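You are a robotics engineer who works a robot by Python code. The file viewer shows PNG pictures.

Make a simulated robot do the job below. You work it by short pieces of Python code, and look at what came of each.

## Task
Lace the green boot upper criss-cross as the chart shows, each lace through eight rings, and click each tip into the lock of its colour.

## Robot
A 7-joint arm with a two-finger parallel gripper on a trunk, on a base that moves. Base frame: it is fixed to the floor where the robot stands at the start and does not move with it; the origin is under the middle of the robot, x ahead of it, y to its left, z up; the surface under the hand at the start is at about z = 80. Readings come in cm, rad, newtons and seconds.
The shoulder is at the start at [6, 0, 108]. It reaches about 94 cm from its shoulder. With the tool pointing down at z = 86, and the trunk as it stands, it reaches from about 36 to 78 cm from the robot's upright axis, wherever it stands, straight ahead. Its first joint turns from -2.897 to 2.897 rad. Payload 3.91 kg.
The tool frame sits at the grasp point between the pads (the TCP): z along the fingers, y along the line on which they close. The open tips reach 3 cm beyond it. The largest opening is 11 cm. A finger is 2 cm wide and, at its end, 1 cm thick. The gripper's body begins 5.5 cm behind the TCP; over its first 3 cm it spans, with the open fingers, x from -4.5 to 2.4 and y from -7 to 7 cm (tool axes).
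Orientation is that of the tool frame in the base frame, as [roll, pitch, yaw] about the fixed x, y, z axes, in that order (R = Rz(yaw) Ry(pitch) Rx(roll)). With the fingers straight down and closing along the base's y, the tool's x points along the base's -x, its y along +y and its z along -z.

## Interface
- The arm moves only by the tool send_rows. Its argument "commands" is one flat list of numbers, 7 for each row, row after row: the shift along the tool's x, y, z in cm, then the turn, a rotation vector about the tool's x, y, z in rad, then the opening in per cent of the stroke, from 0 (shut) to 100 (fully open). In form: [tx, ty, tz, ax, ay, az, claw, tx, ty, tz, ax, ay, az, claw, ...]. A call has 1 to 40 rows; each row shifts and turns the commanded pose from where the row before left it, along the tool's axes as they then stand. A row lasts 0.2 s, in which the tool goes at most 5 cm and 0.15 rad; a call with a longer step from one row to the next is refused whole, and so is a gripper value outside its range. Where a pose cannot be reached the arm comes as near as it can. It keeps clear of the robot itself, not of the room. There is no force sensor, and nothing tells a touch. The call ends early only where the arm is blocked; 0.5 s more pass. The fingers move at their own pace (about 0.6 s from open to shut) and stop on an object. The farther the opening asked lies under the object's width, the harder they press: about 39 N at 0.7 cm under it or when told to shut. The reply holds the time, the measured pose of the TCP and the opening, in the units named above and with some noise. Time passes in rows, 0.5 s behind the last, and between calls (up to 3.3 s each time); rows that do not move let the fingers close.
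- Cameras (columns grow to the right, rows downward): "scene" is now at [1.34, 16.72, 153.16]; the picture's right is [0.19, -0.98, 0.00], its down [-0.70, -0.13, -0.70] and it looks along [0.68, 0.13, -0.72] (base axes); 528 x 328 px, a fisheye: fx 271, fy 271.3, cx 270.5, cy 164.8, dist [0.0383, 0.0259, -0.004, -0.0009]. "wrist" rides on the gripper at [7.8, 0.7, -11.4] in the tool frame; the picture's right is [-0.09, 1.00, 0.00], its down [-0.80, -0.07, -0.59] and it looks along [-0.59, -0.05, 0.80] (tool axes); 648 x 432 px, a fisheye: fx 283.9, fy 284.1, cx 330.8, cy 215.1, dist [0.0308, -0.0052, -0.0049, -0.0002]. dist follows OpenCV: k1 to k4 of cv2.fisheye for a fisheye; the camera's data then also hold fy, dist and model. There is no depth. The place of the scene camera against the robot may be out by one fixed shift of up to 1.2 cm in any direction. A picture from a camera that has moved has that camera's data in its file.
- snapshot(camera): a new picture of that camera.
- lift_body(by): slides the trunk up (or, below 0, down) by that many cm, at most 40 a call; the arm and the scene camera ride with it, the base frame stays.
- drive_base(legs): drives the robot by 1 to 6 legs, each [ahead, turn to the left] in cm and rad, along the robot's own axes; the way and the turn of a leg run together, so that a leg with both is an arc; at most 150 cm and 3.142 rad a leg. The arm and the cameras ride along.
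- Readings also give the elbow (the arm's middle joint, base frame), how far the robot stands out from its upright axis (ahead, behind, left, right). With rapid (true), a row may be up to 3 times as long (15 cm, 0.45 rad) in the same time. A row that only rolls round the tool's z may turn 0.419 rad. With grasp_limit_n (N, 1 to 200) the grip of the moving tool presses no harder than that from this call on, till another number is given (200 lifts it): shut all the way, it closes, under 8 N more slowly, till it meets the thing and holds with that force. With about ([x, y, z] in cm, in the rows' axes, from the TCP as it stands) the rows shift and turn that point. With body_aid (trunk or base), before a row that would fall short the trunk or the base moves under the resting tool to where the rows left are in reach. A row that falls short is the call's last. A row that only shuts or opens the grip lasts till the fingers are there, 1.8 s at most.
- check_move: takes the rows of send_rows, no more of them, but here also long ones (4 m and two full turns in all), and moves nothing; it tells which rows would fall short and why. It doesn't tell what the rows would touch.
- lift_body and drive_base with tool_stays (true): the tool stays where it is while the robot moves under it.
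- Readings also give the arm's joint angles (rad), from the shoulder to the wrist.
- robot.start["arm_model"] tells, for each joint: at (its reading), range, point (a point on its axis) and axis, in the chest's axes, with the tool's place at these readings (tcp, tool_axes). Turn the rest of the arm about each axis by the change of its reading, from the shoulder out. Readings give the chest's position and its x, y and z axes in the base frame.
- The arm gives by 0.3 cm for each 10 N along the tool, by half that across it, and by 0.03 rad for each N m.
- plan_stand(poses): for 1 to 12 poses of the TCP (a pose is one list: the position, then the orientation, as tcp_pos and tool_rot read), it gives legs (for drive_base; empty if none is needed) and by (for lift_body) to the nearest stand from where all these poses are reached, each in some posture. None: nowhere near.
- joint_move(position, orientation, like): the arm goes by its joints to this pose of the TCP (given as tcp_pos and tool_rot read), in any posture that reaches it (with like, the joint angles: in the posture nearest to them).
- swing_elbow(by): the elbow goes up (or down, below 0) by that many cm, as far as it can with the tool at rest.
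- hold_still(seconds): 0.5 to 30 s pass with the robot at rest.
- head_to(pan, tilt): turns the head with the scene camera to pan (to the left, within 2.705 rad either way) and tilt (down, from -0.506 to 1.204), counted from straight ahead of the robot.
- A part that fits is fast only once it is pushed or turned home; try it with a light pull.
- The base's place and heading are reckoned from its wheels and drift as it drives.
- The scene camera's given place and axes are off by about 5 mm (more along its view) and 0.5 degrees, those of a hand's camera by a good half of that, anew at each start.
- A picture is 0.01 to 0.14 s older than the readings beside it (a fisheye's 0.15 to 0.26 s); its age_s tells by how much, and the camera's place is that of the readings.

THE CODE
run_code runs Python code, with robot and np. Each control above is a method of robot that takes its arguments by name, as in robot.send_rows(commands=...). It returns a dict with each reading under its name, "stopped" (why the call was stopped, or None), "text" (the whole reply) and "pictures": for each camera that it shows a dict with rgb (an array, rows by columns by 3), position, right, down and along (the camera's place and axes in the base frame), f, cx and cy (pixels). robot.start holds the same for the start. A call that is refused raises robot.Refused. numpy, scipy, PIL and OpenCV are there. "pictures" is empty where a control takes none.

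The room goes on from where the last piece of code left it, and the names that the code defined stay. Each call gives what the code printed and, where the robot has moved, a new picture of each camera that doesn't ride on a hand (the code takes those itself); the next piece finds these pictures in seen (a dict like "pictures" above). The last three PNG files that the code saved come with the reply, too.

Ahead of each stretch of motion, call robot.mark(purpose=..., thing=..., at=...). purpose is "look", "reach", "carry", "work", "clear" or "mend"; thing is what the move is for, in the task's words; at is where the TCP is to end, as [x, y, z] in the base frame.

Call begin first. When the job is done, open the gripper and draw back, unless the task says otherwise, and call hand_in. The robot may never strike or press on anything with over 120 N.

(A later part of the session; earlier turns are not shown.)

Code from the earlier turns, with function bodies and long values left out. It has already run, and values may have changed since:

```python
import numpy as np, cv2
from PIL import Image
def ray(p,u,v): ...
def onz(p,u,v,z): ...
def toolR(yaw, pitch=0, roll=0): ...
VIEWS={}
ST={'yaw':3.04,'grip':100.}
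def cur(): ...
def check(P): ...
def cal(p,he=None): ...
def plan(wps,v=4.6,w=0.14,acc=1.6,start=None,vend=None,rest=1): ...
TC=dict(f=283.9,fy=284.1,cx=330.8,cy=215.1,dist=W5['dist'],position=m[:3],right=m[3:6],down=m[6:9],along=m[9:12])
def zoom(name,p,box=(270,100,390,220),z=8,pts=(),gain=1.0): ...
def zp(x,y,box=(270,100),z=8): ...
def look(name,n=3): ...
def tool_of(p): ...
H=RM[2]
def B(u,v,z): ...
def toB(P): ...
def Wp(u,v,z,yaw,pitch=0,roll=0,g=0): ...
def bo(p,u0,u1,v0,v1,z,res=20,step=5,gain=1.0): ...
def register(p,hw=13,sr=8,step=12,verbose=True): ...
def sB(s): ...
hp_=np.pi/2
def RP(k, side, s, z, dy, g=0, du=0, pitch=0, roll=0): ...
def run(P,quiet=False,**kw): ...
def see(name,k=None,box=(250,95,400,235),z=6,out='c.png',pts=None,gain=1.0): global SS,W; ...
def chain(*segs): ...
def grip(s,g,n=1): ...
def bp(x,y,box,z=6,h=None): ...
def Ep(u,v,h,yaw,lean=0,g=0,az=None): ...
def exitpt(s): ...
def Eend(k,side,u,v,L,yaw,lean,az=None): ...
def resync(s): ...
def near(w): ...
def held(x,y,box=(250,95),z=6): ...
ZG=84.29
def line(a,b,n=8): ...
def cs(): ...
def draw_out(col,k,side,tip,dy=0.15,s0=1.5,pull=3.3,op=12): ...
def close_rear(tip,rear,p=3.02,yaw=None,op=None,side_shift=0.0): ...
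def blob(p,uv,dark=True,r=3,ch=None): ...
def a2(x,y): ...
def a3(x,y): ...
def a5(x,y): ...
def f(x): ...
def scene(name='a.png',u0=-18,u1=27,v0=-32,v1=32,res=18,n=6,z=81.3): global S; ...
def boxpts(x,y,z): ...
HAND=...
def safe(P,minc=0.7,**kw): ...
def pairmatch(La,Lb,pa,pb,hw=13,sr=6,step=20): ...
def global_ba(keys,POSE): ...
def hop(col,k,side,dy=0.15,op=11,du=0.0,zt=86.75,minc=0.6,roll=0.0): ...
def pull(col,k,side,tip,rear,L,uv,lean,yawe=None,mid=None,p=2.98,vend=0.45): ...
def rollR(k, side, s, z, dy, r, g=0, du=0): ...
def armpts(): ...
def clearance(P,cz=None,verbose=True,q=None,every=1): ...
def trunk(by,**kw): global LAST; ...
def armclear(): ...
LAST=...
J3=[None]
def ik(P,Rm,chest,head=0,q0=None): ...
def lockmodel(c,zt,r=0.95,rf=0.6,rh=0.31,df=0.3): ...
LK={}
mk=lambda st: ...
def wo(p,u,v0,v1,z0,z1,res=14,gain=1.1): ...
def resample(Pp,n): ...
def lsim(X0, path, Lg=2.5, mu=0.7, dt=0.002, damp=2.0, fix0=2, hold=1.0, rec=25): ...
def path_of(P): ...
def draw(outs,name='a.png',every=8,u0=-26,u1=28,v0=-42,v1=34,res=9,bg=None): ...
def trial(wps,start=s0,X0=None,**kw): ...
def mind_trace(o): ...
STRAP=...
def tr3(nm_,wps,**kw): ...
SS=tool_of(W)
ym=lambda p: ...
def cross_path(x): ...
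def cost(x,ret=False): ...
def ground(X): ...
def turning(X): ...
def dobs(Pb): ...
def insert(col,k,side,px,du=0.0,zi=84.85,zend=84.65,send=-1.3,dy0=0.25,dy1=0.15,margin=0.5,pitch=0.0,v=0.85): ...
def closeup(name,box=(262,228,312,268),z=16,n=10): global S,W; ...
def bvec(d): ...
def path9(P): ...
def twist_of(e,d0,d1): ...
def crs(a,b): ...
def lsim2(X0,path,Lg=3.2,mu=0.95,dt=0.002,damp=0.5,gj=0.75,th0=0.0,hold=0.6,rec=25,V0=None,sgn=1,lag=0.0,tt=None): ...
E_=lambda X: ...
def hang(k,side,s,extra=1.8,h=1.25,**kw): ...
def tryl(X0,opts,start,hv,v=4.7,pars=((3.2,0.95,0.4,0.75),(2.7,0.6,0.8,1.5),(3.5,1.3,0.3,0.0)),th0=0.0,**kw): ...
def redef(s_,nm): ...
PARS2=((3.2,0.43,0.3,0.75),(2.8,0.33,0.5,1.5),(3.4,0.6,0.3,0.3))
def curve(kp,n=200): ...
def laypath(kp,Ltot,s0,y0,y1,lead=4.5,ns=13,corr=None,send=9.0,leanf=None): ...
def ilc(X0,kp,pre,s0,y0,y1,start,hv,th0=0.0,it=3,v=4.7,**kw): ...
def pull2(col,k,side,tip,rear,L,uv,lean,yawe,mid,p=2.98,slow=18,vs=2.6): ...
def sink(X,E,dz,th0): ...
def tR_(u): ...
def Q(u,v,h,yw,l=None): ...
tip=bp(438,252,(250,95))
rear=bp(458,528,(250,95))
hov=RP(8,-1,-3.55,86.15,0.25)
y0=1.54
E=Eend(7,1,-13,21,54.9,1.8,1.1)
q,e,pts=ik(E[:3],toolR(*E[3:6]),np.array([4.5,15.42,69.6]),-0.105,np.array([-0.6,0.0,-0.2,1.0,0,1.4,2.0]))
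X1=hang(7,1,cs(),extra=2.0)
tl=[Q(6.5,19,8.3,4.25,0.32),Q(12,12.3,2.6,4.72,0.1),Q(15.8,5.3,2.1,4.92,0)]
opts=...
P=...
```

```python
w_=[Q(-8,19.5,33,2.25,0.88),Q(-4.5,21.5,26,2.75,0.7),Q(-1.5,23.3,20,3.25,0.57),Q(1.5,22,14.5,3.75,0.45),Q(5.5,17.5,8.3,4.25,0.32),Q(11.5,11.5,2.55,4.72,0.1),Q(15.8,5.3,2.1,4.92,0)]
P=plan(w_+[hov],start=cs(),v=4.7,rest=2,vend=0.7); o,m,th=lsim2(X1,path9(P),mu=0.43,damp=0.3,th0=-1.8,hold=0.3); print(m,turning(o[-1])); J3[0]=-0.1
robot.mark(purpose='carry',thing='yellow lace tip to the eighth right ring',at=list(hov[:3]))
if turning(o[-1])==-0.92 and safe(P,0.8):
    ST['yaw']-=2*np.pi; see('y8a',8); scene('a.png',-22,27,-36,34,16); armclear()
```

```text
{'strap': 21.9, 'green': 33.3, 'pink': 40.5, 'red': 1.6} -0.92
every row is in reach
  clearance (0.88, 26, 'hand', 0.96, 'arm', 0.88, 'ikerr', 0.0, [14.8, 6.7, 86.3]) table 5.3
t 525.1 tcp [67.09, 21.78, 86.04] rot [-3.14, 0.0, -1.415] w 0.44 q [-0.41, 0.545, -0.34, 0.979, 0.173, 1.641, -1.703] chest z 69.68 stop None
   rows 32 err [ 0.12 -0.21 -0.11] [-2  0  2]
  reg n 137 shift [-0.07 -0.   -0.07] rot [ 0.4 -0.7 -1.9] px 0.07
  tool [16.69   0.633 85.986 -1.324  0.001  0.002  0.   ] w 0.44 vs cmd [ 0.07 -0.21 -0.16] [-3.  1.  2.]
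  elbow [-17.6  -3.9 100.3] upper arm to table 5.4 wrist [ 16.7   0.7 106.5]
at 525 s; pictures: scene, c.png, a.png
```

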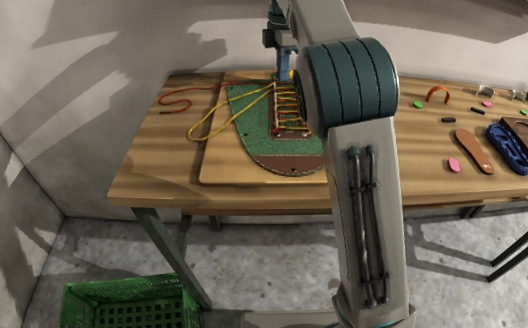

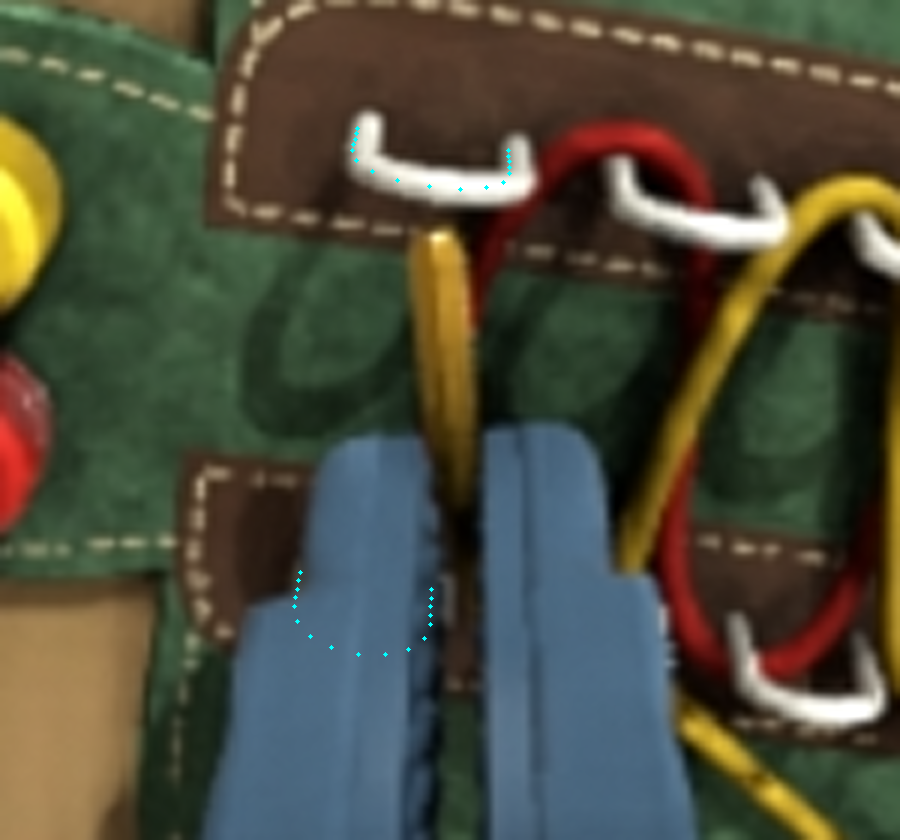

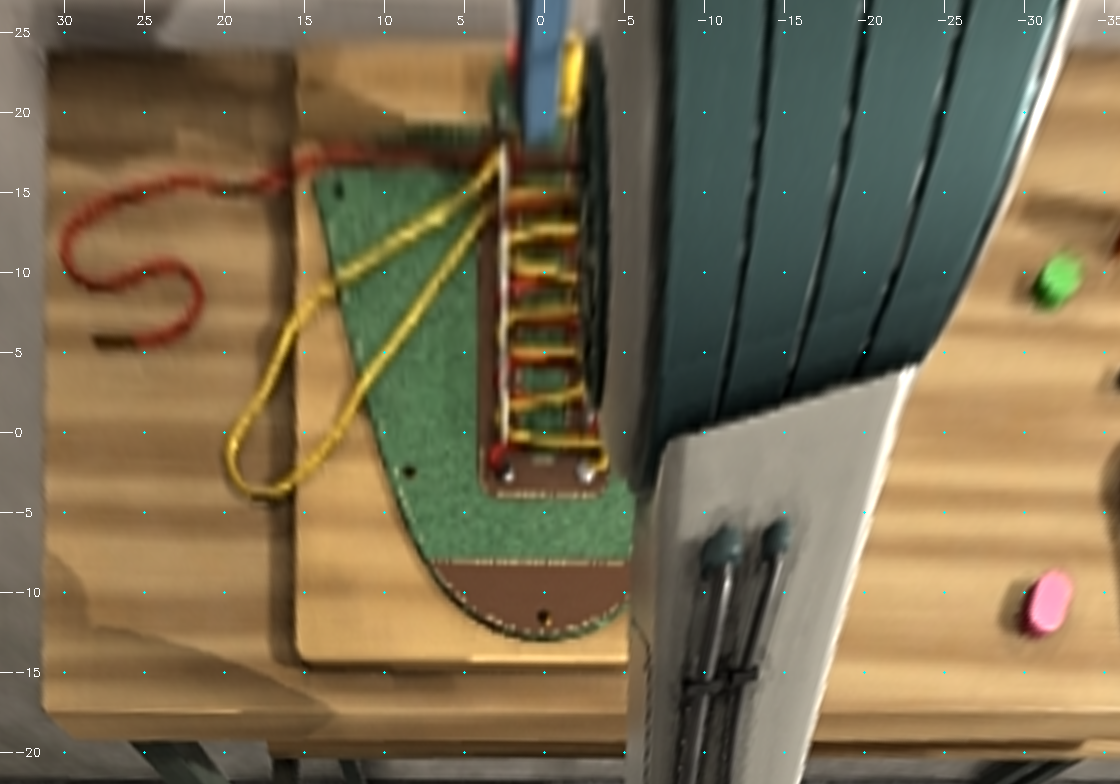

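```python
J3[0]=LAST['joint angles'][2]
t=held(434,228); insert('yellow',8,-1,t[0],zi=84.9,zend=84.65)
e=toB(SS[:3]+toolR(*SS[3:6])@[t[0],t[1],2.96]); print('tip end',e)
```

```text
held tip [3.042 0.04  2.96 ]
  clearance (1.17, 0, 'hand', 1.26, 'arm', 1.17, 'ikerr', 0.0, [16.7, 0.6, 86.0]) table 5.2
t 526.7 tcp [67.5, 19.7, 84.69] rot [-3.141, -0.001, -1.507] w 0.44 q [-0.407, 0.552, -0.396, 1.014, 0.204, 1.609, -1.67] chest z 69.64 stop None
   rows 7 err [ 0.05 -0.08  0.04] [6 1 1]
  reg n 154 shift [-0.03  0.07  0.05] rot [ 0.4 -1.4  0.1] px 0.06
  tool [17.289 -1.318 84.703 -1.414 -0.001  0.003  0.   ] w 0.44 vs cmd [-0.02 -0.    0.05] [ 7. -1.  3.]
tip end [17.731 -4.325 81.739]
at 527 s; pictures: scene, c.png
```

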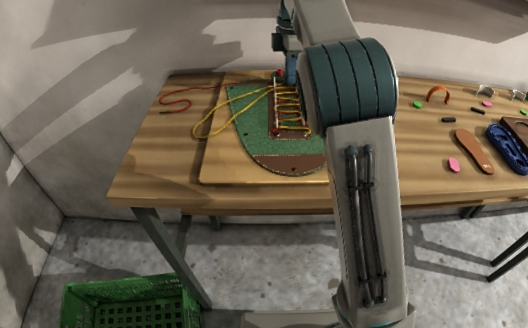

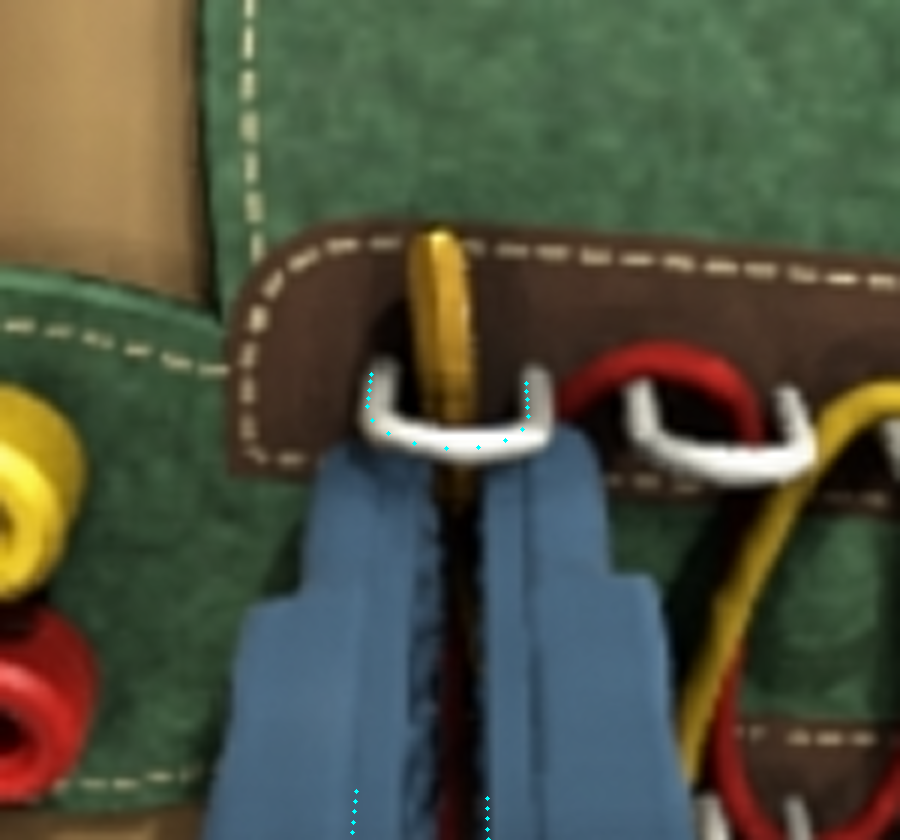

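```python
hop('yellow',8,-1,zt=86.2)
```

```text
clearance (1.01, 3, 'hand', 1.05, 'arm', 1.01, 'ikerr', 0.0, [17.5, -2.4, 86.2]) table 4.9
t 529.0 tcp [67.66, 16.81, 85.99] rot [-3.141, -0.001, -1.507] w 1.44 q [-0.349, 0.553, -0.393, 0.972, 0.204, 1.648, -1.716] chest z 69.64 stop None
   rows 9 err [ 0.04 -0.13 -0.01] [6 1 1]
  reg n 162 shift [-0.03 -0.05  0.02] rot [ 0.6 -1.3 -1.2] px 0.09
  tool [17.584 -4.108 85.92  -1.415 -0.     0.    13.   ] w 1.44 vs cmd [-0.15  0.02 -0.08] [ 6. -0.  0.]
at 529 s; pictures: scene, c.png
```

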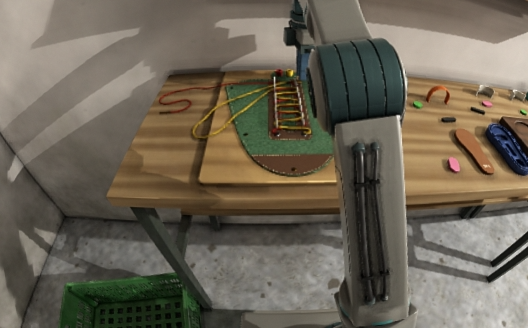

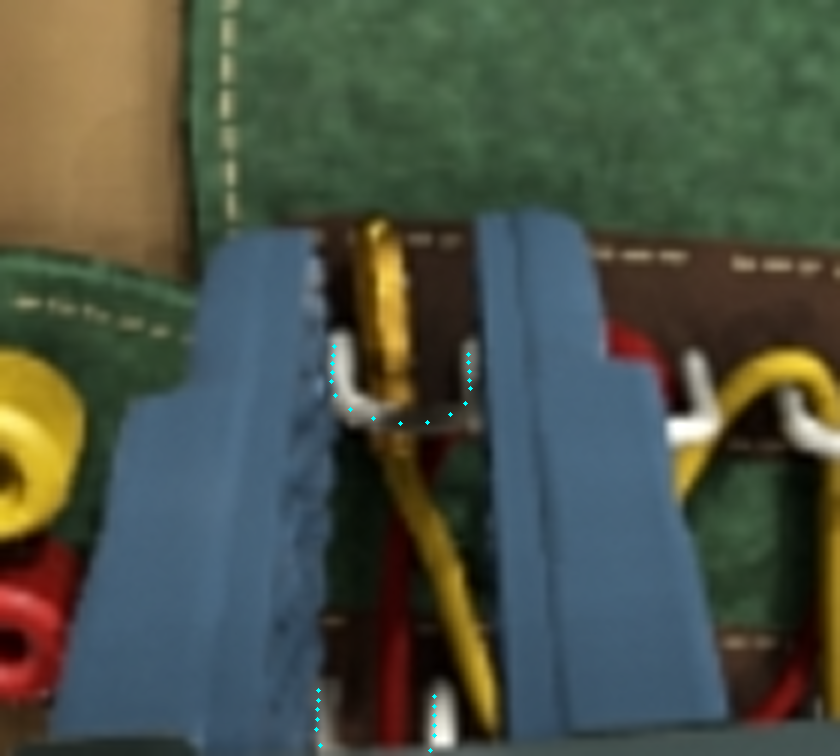

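```python
t=bp(376,219,(260,130)); print(t)
J3[0]=-0.2
def lean_pose(c,yaw,al,g,pt=(-0.95,0,3.2)):
    # tool pitched by al, with the tool point pt at board point c
    R=toolR(yaw+H,al,0); return np.r_[B(*c)-R@np.array(pt),yaw+H,al,0,g]
al=np.radians(55); ch=np.array([4.5,15.42,69.6]); q0=np.array(LAST['joint angles'])
for nm_,s in [('pull',Eend(8,-1,-12,-14,50,-1.7,0.85)),('pull',Eend(8,-1,-13,-16,50,-1.7,0.8)),('down',Wp(-4,-26,83.3,-1.5)),('down',Wp(-4,-26,83.3,-1.1)),
      ('lean',lean_pose((-4,-24,80),-1.5,al,10)),('lean',lean_pose((-4,-24,80),-1.1,al,10)),('lean',lean_pose((-4,-24,80),-0.8,al,10)),('lock',lean_pose((22.3,-1.3,83.5),-np.pi,al-hp_,0)),('lock',lean_pose((22.3,-1.3,83.5),-np.pi+0.4,al-hp_,0)),
      ('red',lean_pose((7.5,26.9,80),hp_,al,10)),('red lock',lean_pose((22.3,1.3,83.5),np.pi,al-hp_,0))]:
    qq=q0.copy(); qq[6]=2 if nm_=='red' else qq[6]
    q,e,pts=ik(s[:3],toolR(*s[3:6]),ch,-0.105,qq); print(nm_,sB(s)[:5].round(2),q.round(2),round(e,2),toB(pts[3]).round(0),toB(pts[5]).round(0)); clearance(s[None],q=q)
```

```text
[17.869 -4.279 81.36 ]
pull [-14.32 -14.74 123.    -1.69  -0.03] [-0.52 -0.37 -0.2   1.01 -0.36  1.67 -1.34] 0.0 [-47. -17. 106.] [-30. -13. 137.]
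  clearance (15.78, 0, 'hand', 24.8, 'arm', 43.82, 'ikerr', 0.0, [-14.3, -14.7, 123.0]) table 15.8
pull [-15.23 -16.58 121.73  -1.71   0.03] [-0.46 -0.38 -0.2   1.04 -0.36  1.7  -1.4 ] 0.0 [-48. -17. 106.] [-30. -14. 136.]
  clearance (15.78, 0, 'hand', 25.15, 'arm', 43.72, 'ikerr', 0.0, [-15.2, -16.6, 121.7]) table 15.8
down [ -4.  -26.   83.3  -1.5   0. ] [ 0.17 -0.02 -0.2   1.81 -0.01  1.35 -2.03] 0.0 [-36. -13. 108.] [ -4. -26. 104.]
  clearance (14.94, 0, 'hand', 14.94, 'arm', 14.94, 'ikerr', 0.0, [-4.0, -26.0, 83.3]) table 15.0
down [ -4.  -26.   83.3  -1.1   0. ] [ 0.17 -0.02 -0.2   1.81 -0.01  1.35 -2.43] 0.0 [-36. -13. 108.] [ -4. -26. 104.]
  clearance (14.94, 0, 'hand', 14.94, 'arm', 14.94, 'ikerr', 0.0, [-4.0, -26.0, 83.3]) table 15.0
lean [ -4.15 -21.93  82.61  -1.5    0.96] [-0.41 -0.06 -0.2   2.12 -0.98  1.39 -1.09] 0.0 [-37. -12. 108.] [-5. -5. 94.]
  clearance (15.24, 0, 'hand', 21.31, 'arm', 21.31, 'ikerr', 0.0, [-4.1, -21.9, 82.6]) table 15.2
lean [ -4.94 -22.15  82.61  -1.1    0.96] [-0.42 -0.26 -0.2   2.31 -1.14  1.12 -1.28] 0.0 [-44. -15. 107.] [-13.  -7.  94.]
  clearance (15.78, 0, 'hand', 23.42, 'arm', 26.72, 'ikerr', 0.0, [-4.9, -22.2, 82.6]) table 15.8
lean [ -5.45 -22.51  82.61  -0.8    0.96] [-0.34 -0.41 -0.2   2.42 -1.22  0.85 -1.49] 0.0 [-50. -16. 106.] [-17. -10.  94.]
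  clearance (15.78, 0, 'hand', 24.61, 'arm', 30.35, 'ikerr', 0.0, [-5.4, -22.5, 82.6]) table 15.8
lock [19.69 -1.3  85.58 -3.14 -0.61] [-0.39  0.25 -0.2   1.52 -0.09  0.78  0.24] 0.0 [-27.  -7. 105.] [  8.  -1. 102.]
  clearance (5.16, 0, 'hand', 5.16, 'arm', 6.64, 'ikerr', 0.0, [19.7, -1.3, 85.6]) table 10.9
lock [19.89 -2.32 85.58 -2.74 -0.61] [-0.27  0.26 -0.2   1.51  0.32  0.81 -0.48] 0.0 [-26.  -9. 105.] [  9.  -7. 102.]
  clearance (4.19, 0, 'hand', 4.19, 'arm', 6.14, 'ikerr', 0.0, [19.9, -2.3, 85.6]) table 10.6
red [ 7.5  24.82 82.61  1.57  0.96] [-0.57  0.36 -0.2   1.61  1.14  1.09  1.42] 0.0 [-24.  -3. 104.] [ 8.  8. 94.]
  clearance (9.56, 0, 'hand', 13.0, 'arm', 13.87, 'ikerr', 0.0, [7.5, 24.8, 82.6]) table 9.6
red lock [19.69  1.3  85.58  3.14 -0.61] [-0.44  0.27 -0.2   1.5  -0.12  0.79  0.31] 0.0 [-26.  -7. 105.] [  8.   1. 102.]
  clearance (5.16, 0, 'hand', 5.16, 'arm', 6.64, 'ikerr', 0.0, [19.7, 1.3, 85.6]) table 10.7
at 529 s; pictures: none, as the robot has not moved
```

```python
E=Eend(8,-1,-11,-17,50.0,-1.6,0.7); print(toB(exitpt(E)))
X1=hang(8,-1,E,extra=1.5); print(np.linalg.norm(np.diff(X1,axis=0),axis=1).sum())
dn=Wp(-4,-26,83.33,-1.52)
opts={'a':[Q(-9,-10,26,-1.55,0.45),Q(-8,-11,15,-1.52,0.25),Q(-5.5,-18,5.5,-1.52,0.06),Q(-4.3,-23.5,0.3,-1.52,0)],
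      'b':[Q(-9,-13,24,-1.55,0.4),Q(-7,-15,12,-1.52,0.2),Q(-5,-20,3.5,-1.52,0.04),Q(-4.2,-24,0,-1.52,0)]}
tryl(X1,opts,E,dn,pars=PARS2,th0=4.3)
```

```text
[-11.    -17.    120.826]
54.28605172870607
a 17 [(0.02, 6.5, 0.1), (0.02, 6.5, 0.1), (0.02, 6.5, -0.0)]
b 16 [(0.02, 6.5, -0.3), (0.02, 6.5, -0.4), (0.02, 6.5, -0.3)]
at 529 s; pictures: a.png
```

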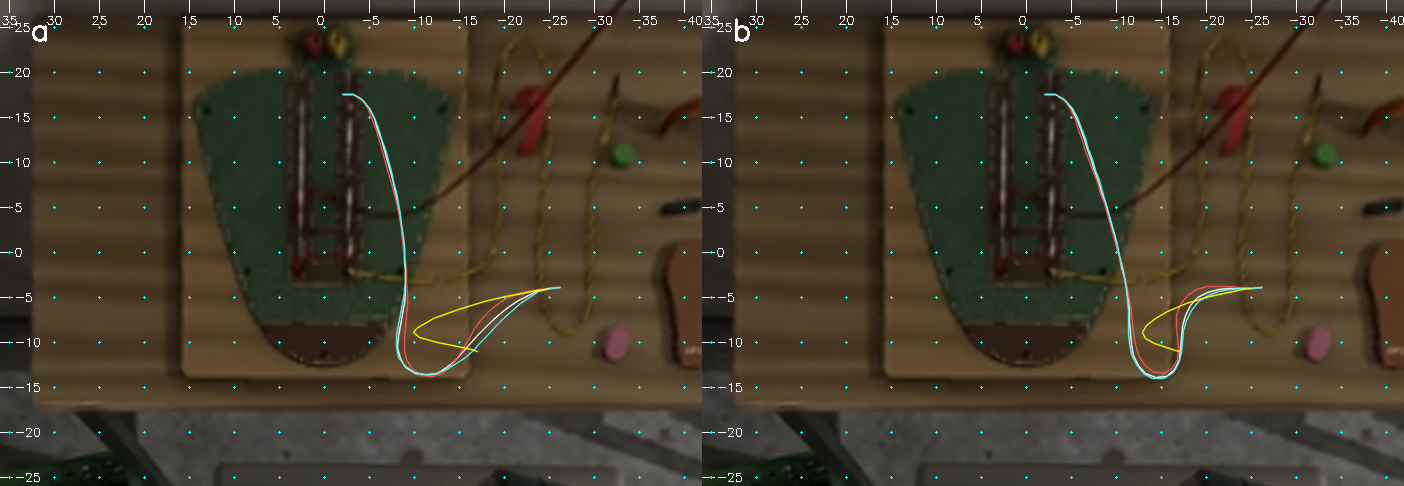

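```python
resync(SS); dy=0.15; yaw=-(hp_-dy); d=np.array([np.cos(yaw),np.sin(yaw)]); c=np.array([17.5,-2.6])
st=(t[1]-c[1])/d[1]; du=(t[0]-(c[0]+st*d[0]))*0.85; print(st,du)
A=plan([near(RP(8,-1,1.55,ZG+0.03,dy,11,du))],v=1.1,start=SS,rest=2); G=grip(A[-1],0,2)
E=Eend(8,-1,-10.5,-19,50.0,-1.6,0.68)
C=plan([Ep(17.7,-7,0.5,-1.44),Ep(14,-11,1.5,-1.46,0.02),Ep(7,-13.5,4.0,-1.48,0.12),Ep(-2,-16.5,17,-1.54,0.4),E],start=G[-1],rest=2,vend=0.3)
P=chain(A,G,C); print(len(P)); J3[0]=LAST['joint angles'][2]
robot.mark(purpose='work',thing='pull the yellow lace through the eighth right ring',at=list(E[:3]))
if safe(P): closeup('y8e',(255,65,330,150),11); armclear()
```

```text
1.6983834682834271 0.09825628495948902
31
every row is in reach
  clearance (1.25, 0, 'hand', 1.33, 'arm', 1.25, 'ikerr', 0.0, [17.6, -4.1, 85.9]) table 5.0
t 535.5 tcp [36.51, 4.47, 123.05] rot [-2.472, -0.143, -1.738] w 0.46 q [-0.375, -0.15, -0.403, 0.724, -0.19, 1.876, -1.724] chest z 69.7 stop None
   rows 30 err [0.28 0.03 0.22] [4 0 2]
  elbow [-40.7 -13.7 107.8] upper arm to table 15.9 wrist [-24.6 -16.1 139. ]
at 536 s; pictures: scene, a.png, b.png
```

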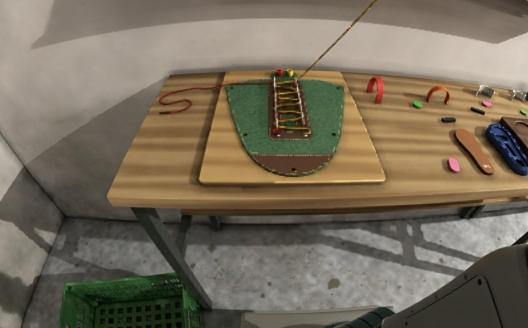

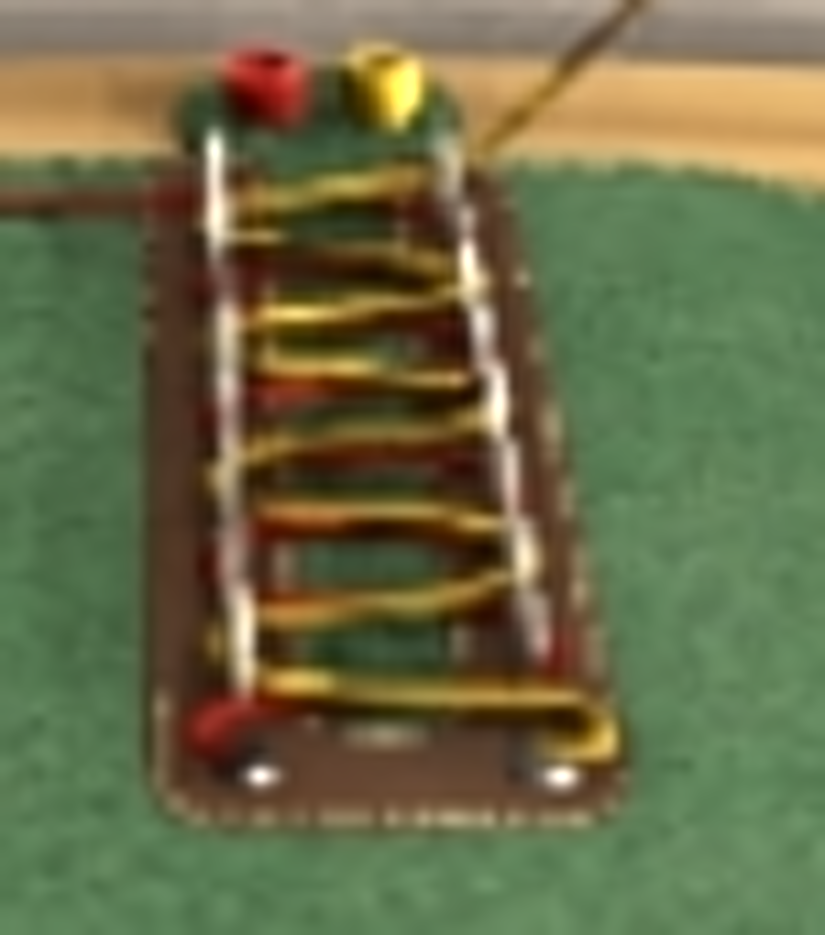

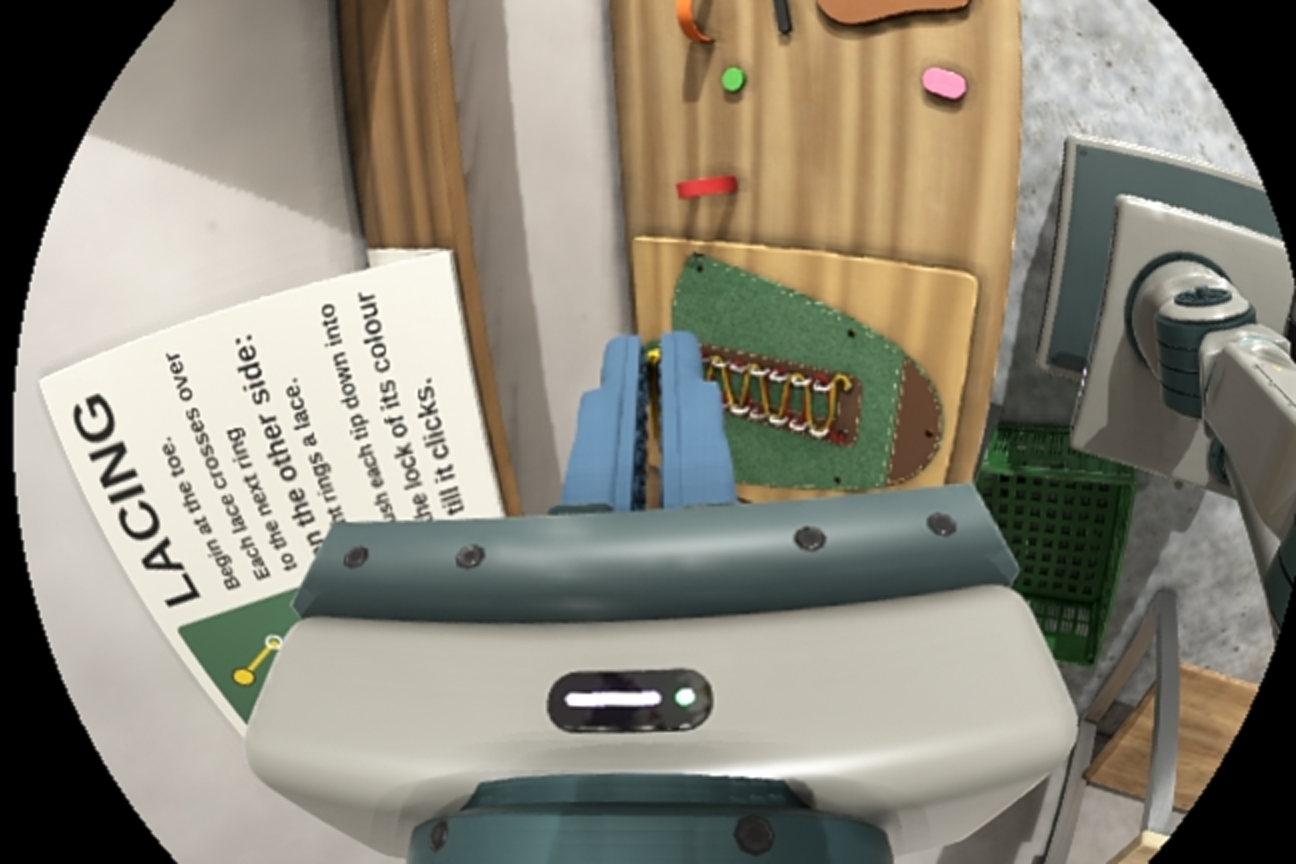

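```python
X1=hang(8,-1,cs(),extra=1.0)
dn=Wp(-4,-28.5,83.5,-1.52)
w_=[Q(-7.5,-9.5,26,-1.55,0.42),Q(-7,-10,15.5,-1.52,0.25),Q(-5.5,-17,5.5,-1.52,0.06),Q(-4.3,-24,0.2,-1.52,0)]
tryl(X1,{'a':w_},cs(),dn,pars=PARS2,th0=4.3)
A=plan(w_+[dn],start=cs(),v=4.6,rest=1,vend=0.6); O=grip(A[-1],15,2)
AL=np.radians(55); d=np.array([np.cos(-1.52),np.sin(-1.52)]); c0=np.array([-4,-28.5])-2.4*d
C=plan([lean_pose((*(c0+1.0*d),81.0),-1.52,0.2,15),lean_pose((*c0,81.2),-1.52,AL,15)],start=O[-1],rest=2)
P=chain(A,O,C); print(len(P)); check(P); clearance(P)
R=toolR(*C[-1][3:6]); Hb=toB(C[-1][:3]+HAND[:,:3]@R.T); i=np.argsort(Hb[:,2]-HAND[:,3])[:16]; print(np.c_[HAND[i],Hb[i]].round(1))
```

```text
a 18 [(0.02, 4.7, 6.3), (0.02, 4.7, 6.5), (0.02, 4.7, 6.3)]
33
every row is in reach
  clearance (14.66, 20, 'hand', 14.86, 'arm', 14.86, 'ikerr', 0.0, [-4.0, -28.5, 83.5]) table 14.7
[[ -1.   -2.5   3.2   0.   -1.6 -25.9  81.2]
 [ -1.    0.    3.2   0.   -4.1 -26.1  81.2]
 [ -1.    2.5   3.2   0.   -6.6 -26.2  81.2]
 [  0.   -2.5   3.2   0.   -1.6 -26.5  82. ]
 [  0.    0.    3.2   0.   -4.1 -26.6  82. ]
 [  0.    2.5   3.2   0.   -6.6 -26.8  82. ]
 [  1.   -2.5   3.2   0.   -1.6 -27.1  82.8]
 [  1.    2.5   3.2   0.   -6.6 -27.3  82.8]
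 [  1.    0.    3.2   0.   -4.1 -27.2  82.8]
 [ -4.5  -7.   -5.5   0.    2.4 -16.6  83.3]
 [ -4.5   7.   -5.5   0.  -11.6 -17.3  83.3]
 [ -4.5   0.   -5.5   0.   -4.6 -17.   83.3]
 [ -1.   -2.5  -1.2   0.   -1.8 -22.4  83.7]
 [ -1.    0.   -1.2   0.   -4.3 -22.5  83.7]
 [ -1.    2.5  -1.2   0.   -6.8 -22.6  83.7]
 [  0.    0.   -1.2   0.   -4.3 -23.1  84.5]]
at 536 s; pictures: scene, a.png
```

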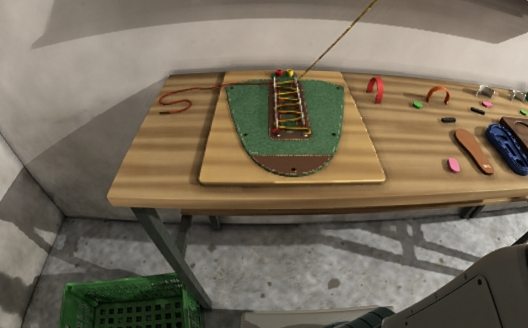

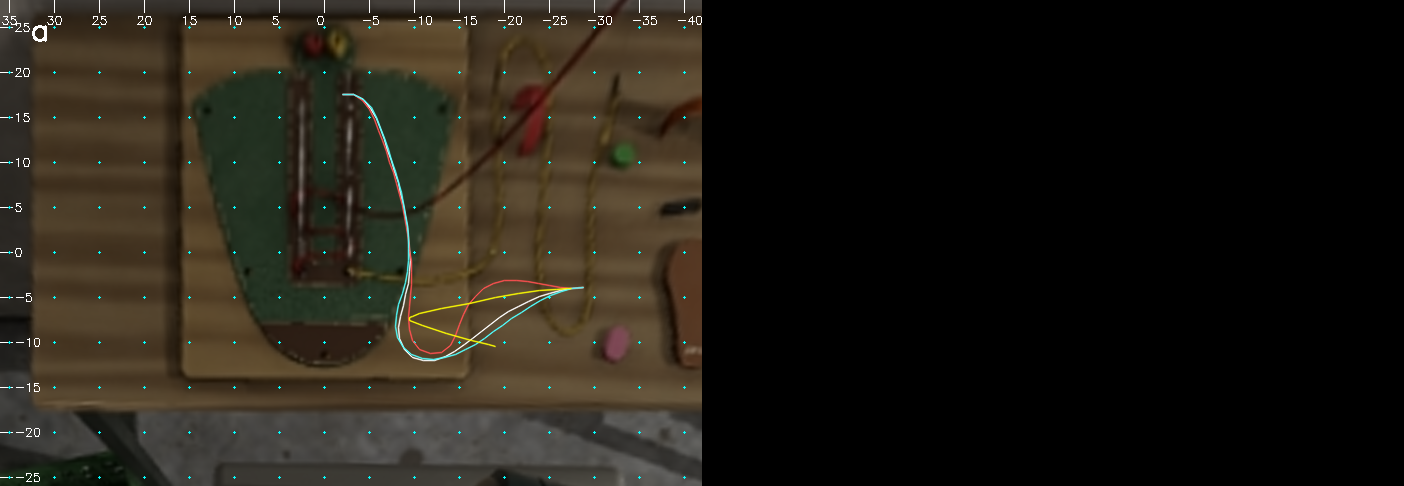

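```python
robot.mark(purpose='carry',thing='yellow lace tip: set it down to grip it slanted for the lock',at=list(dn[:3]))
if run(chain(A,O)):
    robot.mark(purpose='reach',thing='yellow lace tip, slanted grip for the lock',at=list(C[-1][:3]))
    run(C)
    W=look('yl0',6); SS=tool_of(W); print(sB(SS),sB(cur()),sB(cs())); zoom('c.png',W,(250,70,400,235),6,(),1.2); armclear()
    Image.fromarray(cv2.resize(np.clip(W['rgb'],0,255).astype(np.uint8),None,fx=2,fy=2,interpolation=cv2.INTER_CUBIC)).save('b.png')
```

```text
t 540.2 tcp [44.03, -5.35, 83.75] rot [-3.139, -0.001, -1.61] w 1.67 q [-0.206, 0.012, -0.646, 1.765, 0.007, 1.367, -2.08] chest z 69.7 stop None
   rows 20 err [ 0.29 -0.02  0.25] [2 1 3]
t 542.7 tcp [44.2, -0.83, 83.96] rot [3.137, -0.957, -1.608] w 1.67 q [-0.396, -0.065, -0.248, 2.087, -0.995, 1.384, -1.147] chest z 69.7 stop None
   rows 12 err [0.28 0.03 0.15] [ 4 -3 -5]
[ -3.953 -24.202  84.168  -1.517   0.958  -0.003  15.   ] [ -3.954 -23.975  83.96   -1.516   0.957  -0.005  15.   ] [ -4.227 -24.029  83.814  -1.52    0.96    0.     15.   ]
  elbow [-37.7 -11.9 107.9] upper arm to table 15.5 wrist [-4.9 -7.3 95.9]
at 543 s; pictures: scene, c.png, b.png
```

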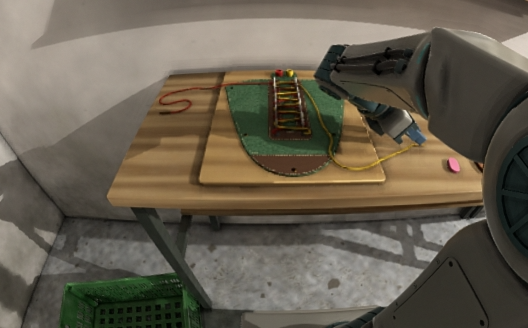

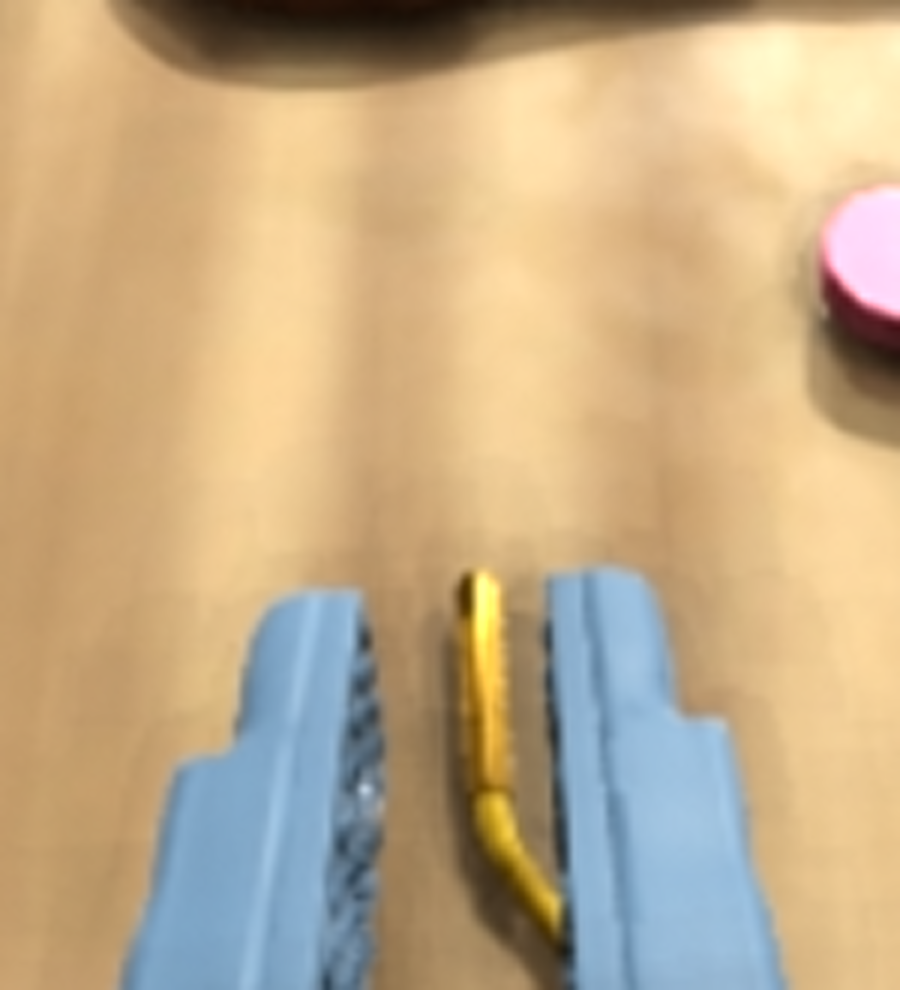

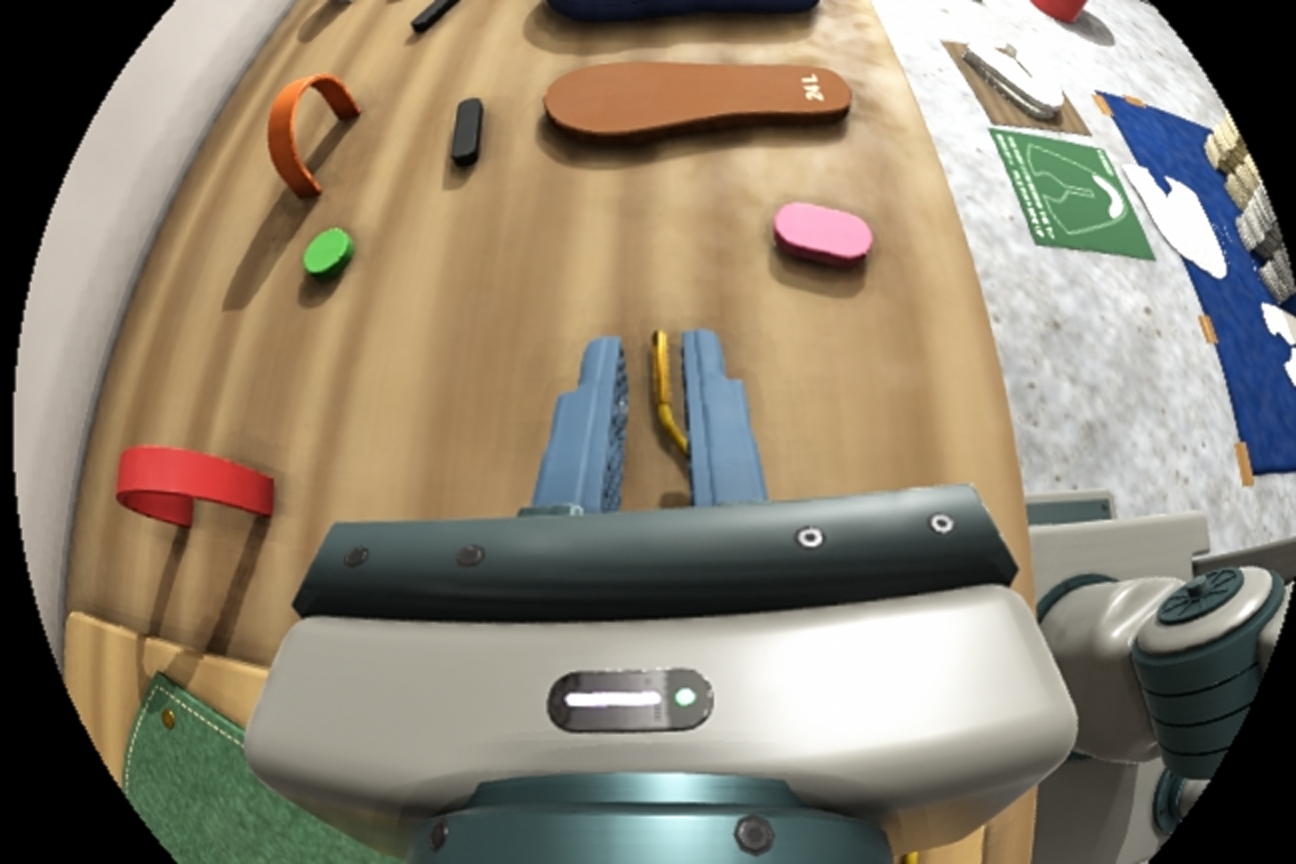

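```python
W0_=look('yl0',10); W=register(W0_); box=(250,70)
for p in (W0_,W):
    s=tool_of(p); R=toolR(*s[3:6]); tip=toB(onz(p,*zp(479,568,box,6),80.23)); rear=toB(onz(p,*zp(492,793,box,6),80.23))
    print(sB(s),'corner',toB(s[:3]+R@[-0.95,0,3.2]).round(2),tip,rear,np.linalg.norm(tip-rear).round(2),np.arctan2(*(tip-rear)[[1,0]]).round(3))
    print('  strap feet',[toB(onz(p,x/2,y/2,80.0)).round(2) for x,y in [(192,525),(273,514)]])
Image.fromarray(np.hstack([bo(W,-14,28,-42,-6,80.3,18,5,1.0),bo(cal(VIEWS['w2']),-14,28,-42,-6,80.3,18,5,1.2)])).save('a.png')
```

```text
register: only 9 matches
[ -3.953 -24.202  84.168  -1.517   0.958  -0.003  15.   ] corner [ -3.85 -26.27  81.55] [ -3.858 -28.96   80.23 ] [ -4.001 -26.17   80.23 ] 2.79 -1.52
  strap feet [array([ 16.05, -21.55,  80.  ]), array([ 11.1 , -22.27,  80.  ])]
[ -3.953 -24.202  84.168  -1.517   0.958  -0.003  15.   ] corner [ -3.85 -26.27  81.55] [ -3.858 -28.96   80.23 ] [ -4.001 -26.17   80.23 ] 2.79 -1.52
  strap feet [array([ 16.05, -21.55,  80.  ]), array([ 11.1 , -22.27,  80.  ])]
at 543 s; pictures: a.png
```

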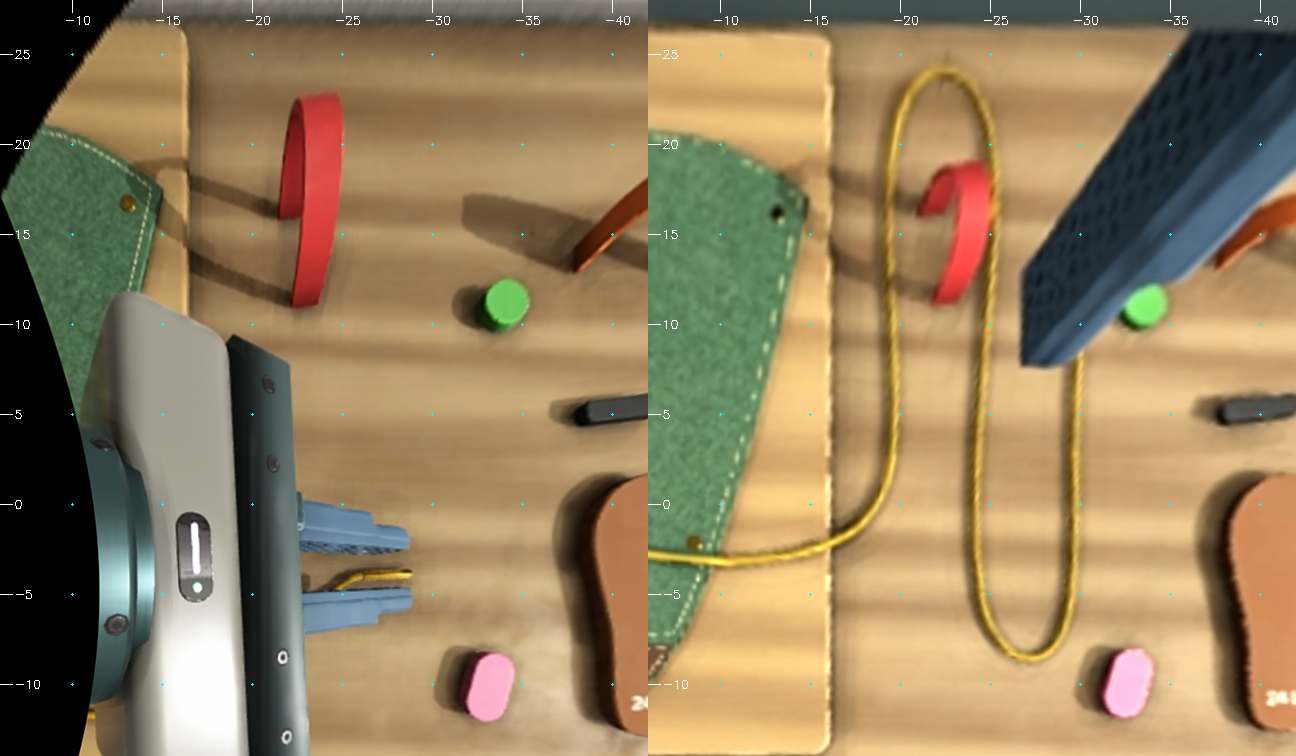

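```python
SS=tool_of(W); st=SS.copy(); st[2]-=0.05; resync(st)
d=(tip-rear)[:2]; d/=np.linalg.norm(d); c=rear[:2]+0.5*d
A=plan([lean_pose((*c,80.6),-1.52,AL,14),lean_pose((*c,79.95),-1.52,AL,13)],v=0.7,start=st,rest=2)
robot.mark(purpose='reach',thing='yellow lace tip, slanted grip for the lock',at=list(A[-1][:3]))
run(chain(A,grip(A[-1],0,2)),grasp_limit_n=30)
WP=W; W=look('yl1',8); SS=tool_of(W); print(sB(SS),sB(cur()),sB(cs()),LAST['width']); zoom('c.png',W,(280,130,380,230),9,(),1.1)
s=SS; print('corner',toB(s[:3]+toolR(*s[3:6])@[-0.95,0,3.2]).round(2))
Image.fromarray(np.hstack([bo(W,-14,22,-42,-12,80.0,22,5,1.0),bo(WP,-14,22,-42,-12,80.0,22,5,1.0)])).save('a.png')
```

```text
t 544.6 tcp [43.96, -1.28, 82.49] rot [-3.138, -0.966, -1.612] w 0.39 q [-0.389, -0.054, -0.251, 2.128, -1.014, 1.351, -1.107] chest z 69.7 stop None
   rows 7 err [-0.06  0.16 -0.07] [0 6 4]
[ -4.263 -24.336  82.474  -1.521   0.967   0.004   0.   ] [ -4.152 -24.445  82.49   -1.52    0.966   0.004   0.   ] [ -4.081 -24.596  82.564  -1.52    0.96    0.      0.   ] 0.39
corner [ -4.15 -26.43  79.88]
at 545 s; pictures: scene, c.png, a.png
```

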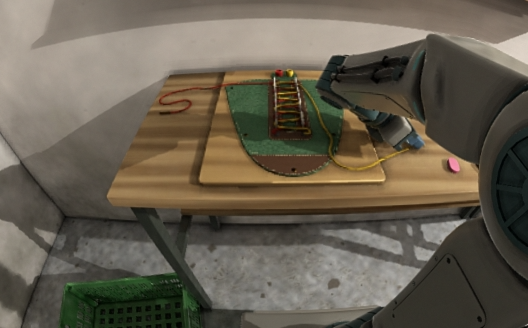

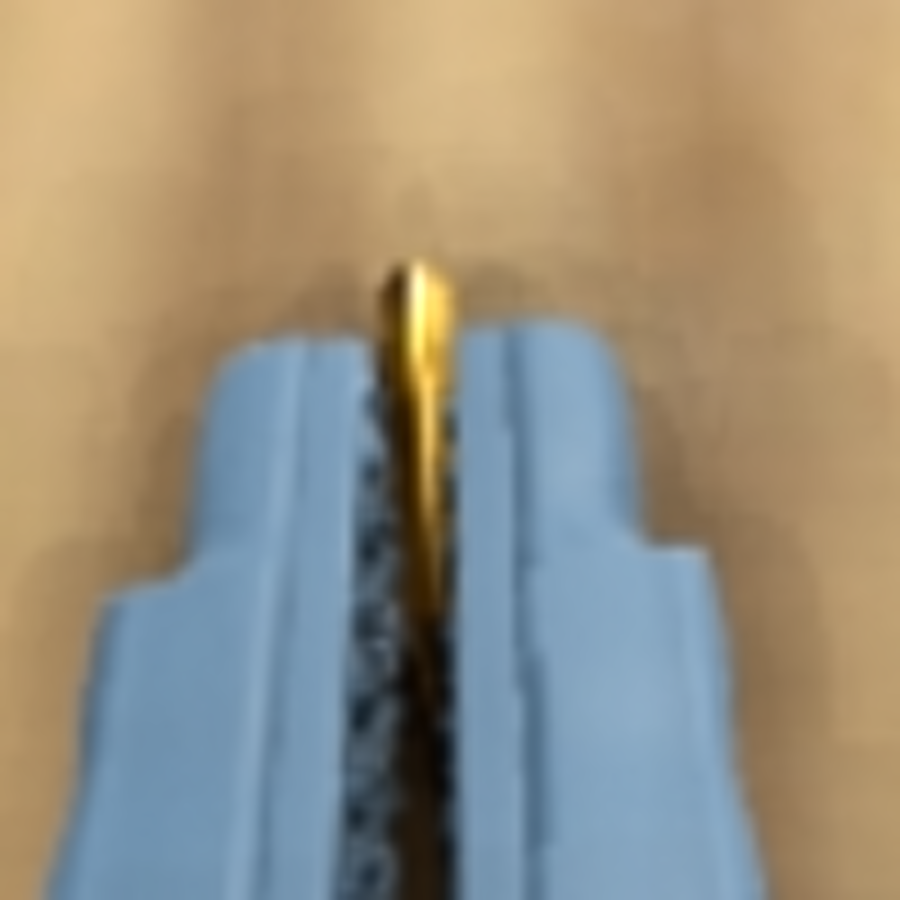

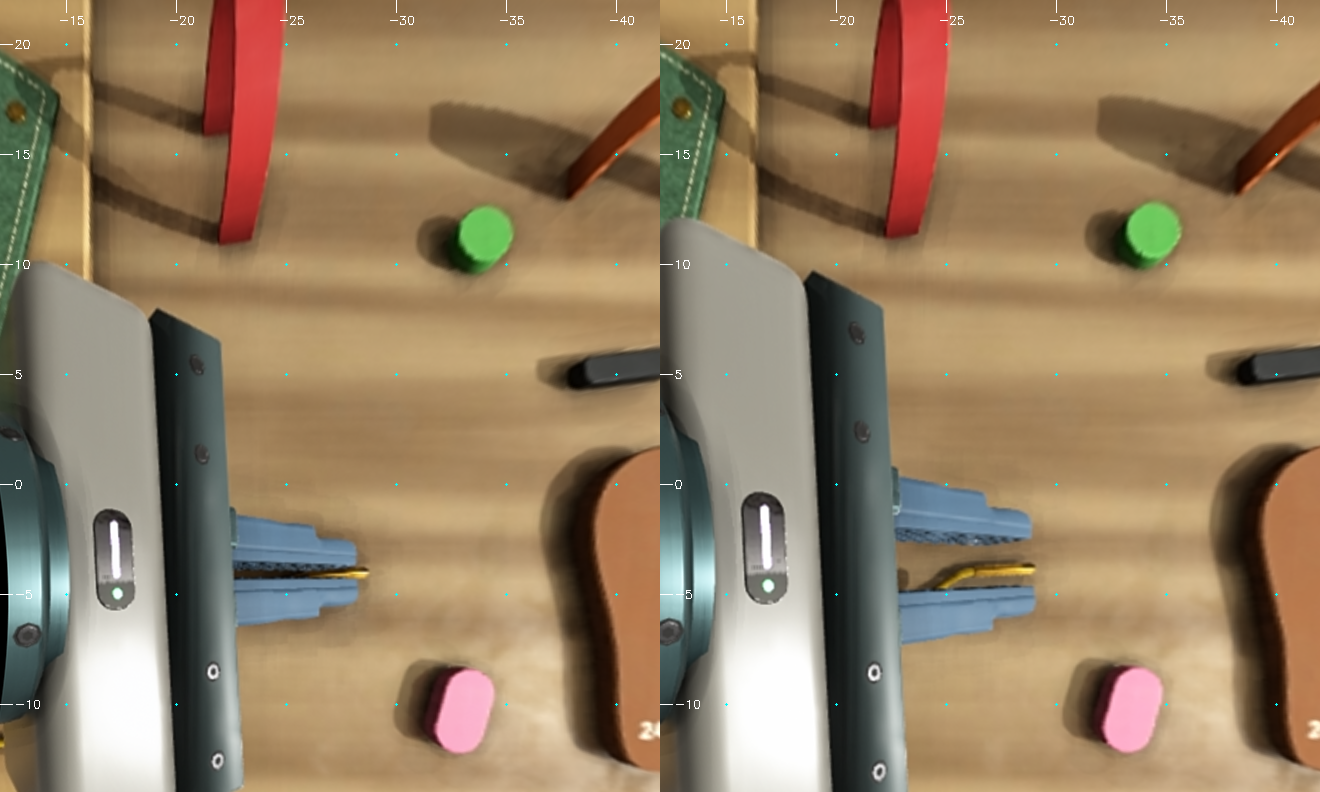

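```python
tc=cal(TC); CORN=np.array([-0.95,0,3.2])
def agl_in_tool(px,al,hgt=0.21):
    a=np.array([np.cos(al),0,np.sin(al)]); n=np.array([np.sin(al),0,-np.cos(al)]); r=ray(tc,*px); o=tc['position']
    P=o+r*((CORN+hgt*n-o)@n)/(r@n); return P,a,(P-CORN)@a
AL1=0.966
TE,TA,fr=agl_in_tool(zp(419,257,(280,130),9),AL1); print(TE,TA,'free',fr); print(LK)
def lockpose(u,v,z,yaw=-np.pi,g=0,TE_=None,al=None,dp=0.0):
    R=toolR(yaw+H,(AL1 if al is None else al)-hp_+dp,0); return np.r_[B(u,v,z)-R@(TE if TE_ is None else TE_),yaw+H,(AL1 if al is None else al)-hp_+dp,0,g]
def path9a(P):
    o=[]
    for s in P:
        R=toolR(*s[3:6]); o.append(np.r_[toB(s[:3]+R@(TE-2.85*TA)),bvec(R@TA),bvec(R@np.cross(TA,[0,1.,0]))*-1])
    return np.array(o)
hv=lockpose(21.6,-1.32,83.6)
def mid(u,v,z,yaw,p): 
    R=toolR(yaw+H,p,0); return np.r_[B(u,v,z)-R@TE,yaw+H,p,0,0]
w_=[mid(-3,-28,83.5,-1.58,0.85),mid(4,-21,90,-2.0,0.35),mid(13,-13,89,-2.6,-0.25),mid(19.5,-6.5,85.5,-3.0,-0.55)]
P=plan(w_+[hv],start=cs(),rest=2,vend=0.7); print(len(P)); check(P); J3[0]=-0.2; clearance(P)
lo=min((toB(s[:3]+HAND[:,:3]@toolR(*s[3:6]).T)[:,2]-HAND[:,3]).min() for s in P[4:]); print('lowest',lo)
print('to strap',min(np.linalg.norm(toB(s[:3]+HAND[:,:3]@toolR(*s[3:6]).T)[:,None]-STRAP[None],axis=2).min() for s in P))
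kp=[(17.5,-2),(17.5,-3.3),(15,-5),(8,-7),(-2,-9.5),(-8,-8.7),(-11.5,-11),(-10,-16),(-6,-22),(-4.2,-25.5),(-4,-27)]
C_,L_=curve(kp,44); X4=np.c_[C_,np.zeros(44)]; X4[:,2]=ground(X4); X4[:2,2]=81.6; print(L_)
o,m,th=lsim2(X4,path9a(P),mu=0.43,damp=0.5,gj=0,hold=1.0); print(m); draw([o],every=10)
```

```text
[0.546 0.018 4.995] [0.569 0.    0.823] free 2.3269814339546526
{'r': array([22.115,  1.263, 82.187]), 'y': array([22.115, -1.337, 82.172])}
24
every row is in reach
  clearance (-0.81, 11, 'hand', -0.81, 'arm', 0.6, 'ikerr', 0.0, [9.9, -15.5, 94.3]) table 9.7
lowest 84.81822207544646
to strap 8.308155225776423
50.651048368483046
{'strap': 9.3, 'green': 14.6, 'pink': 5.9, 'red': 9.6}
at 545 s; pictures: scene, a.png
```

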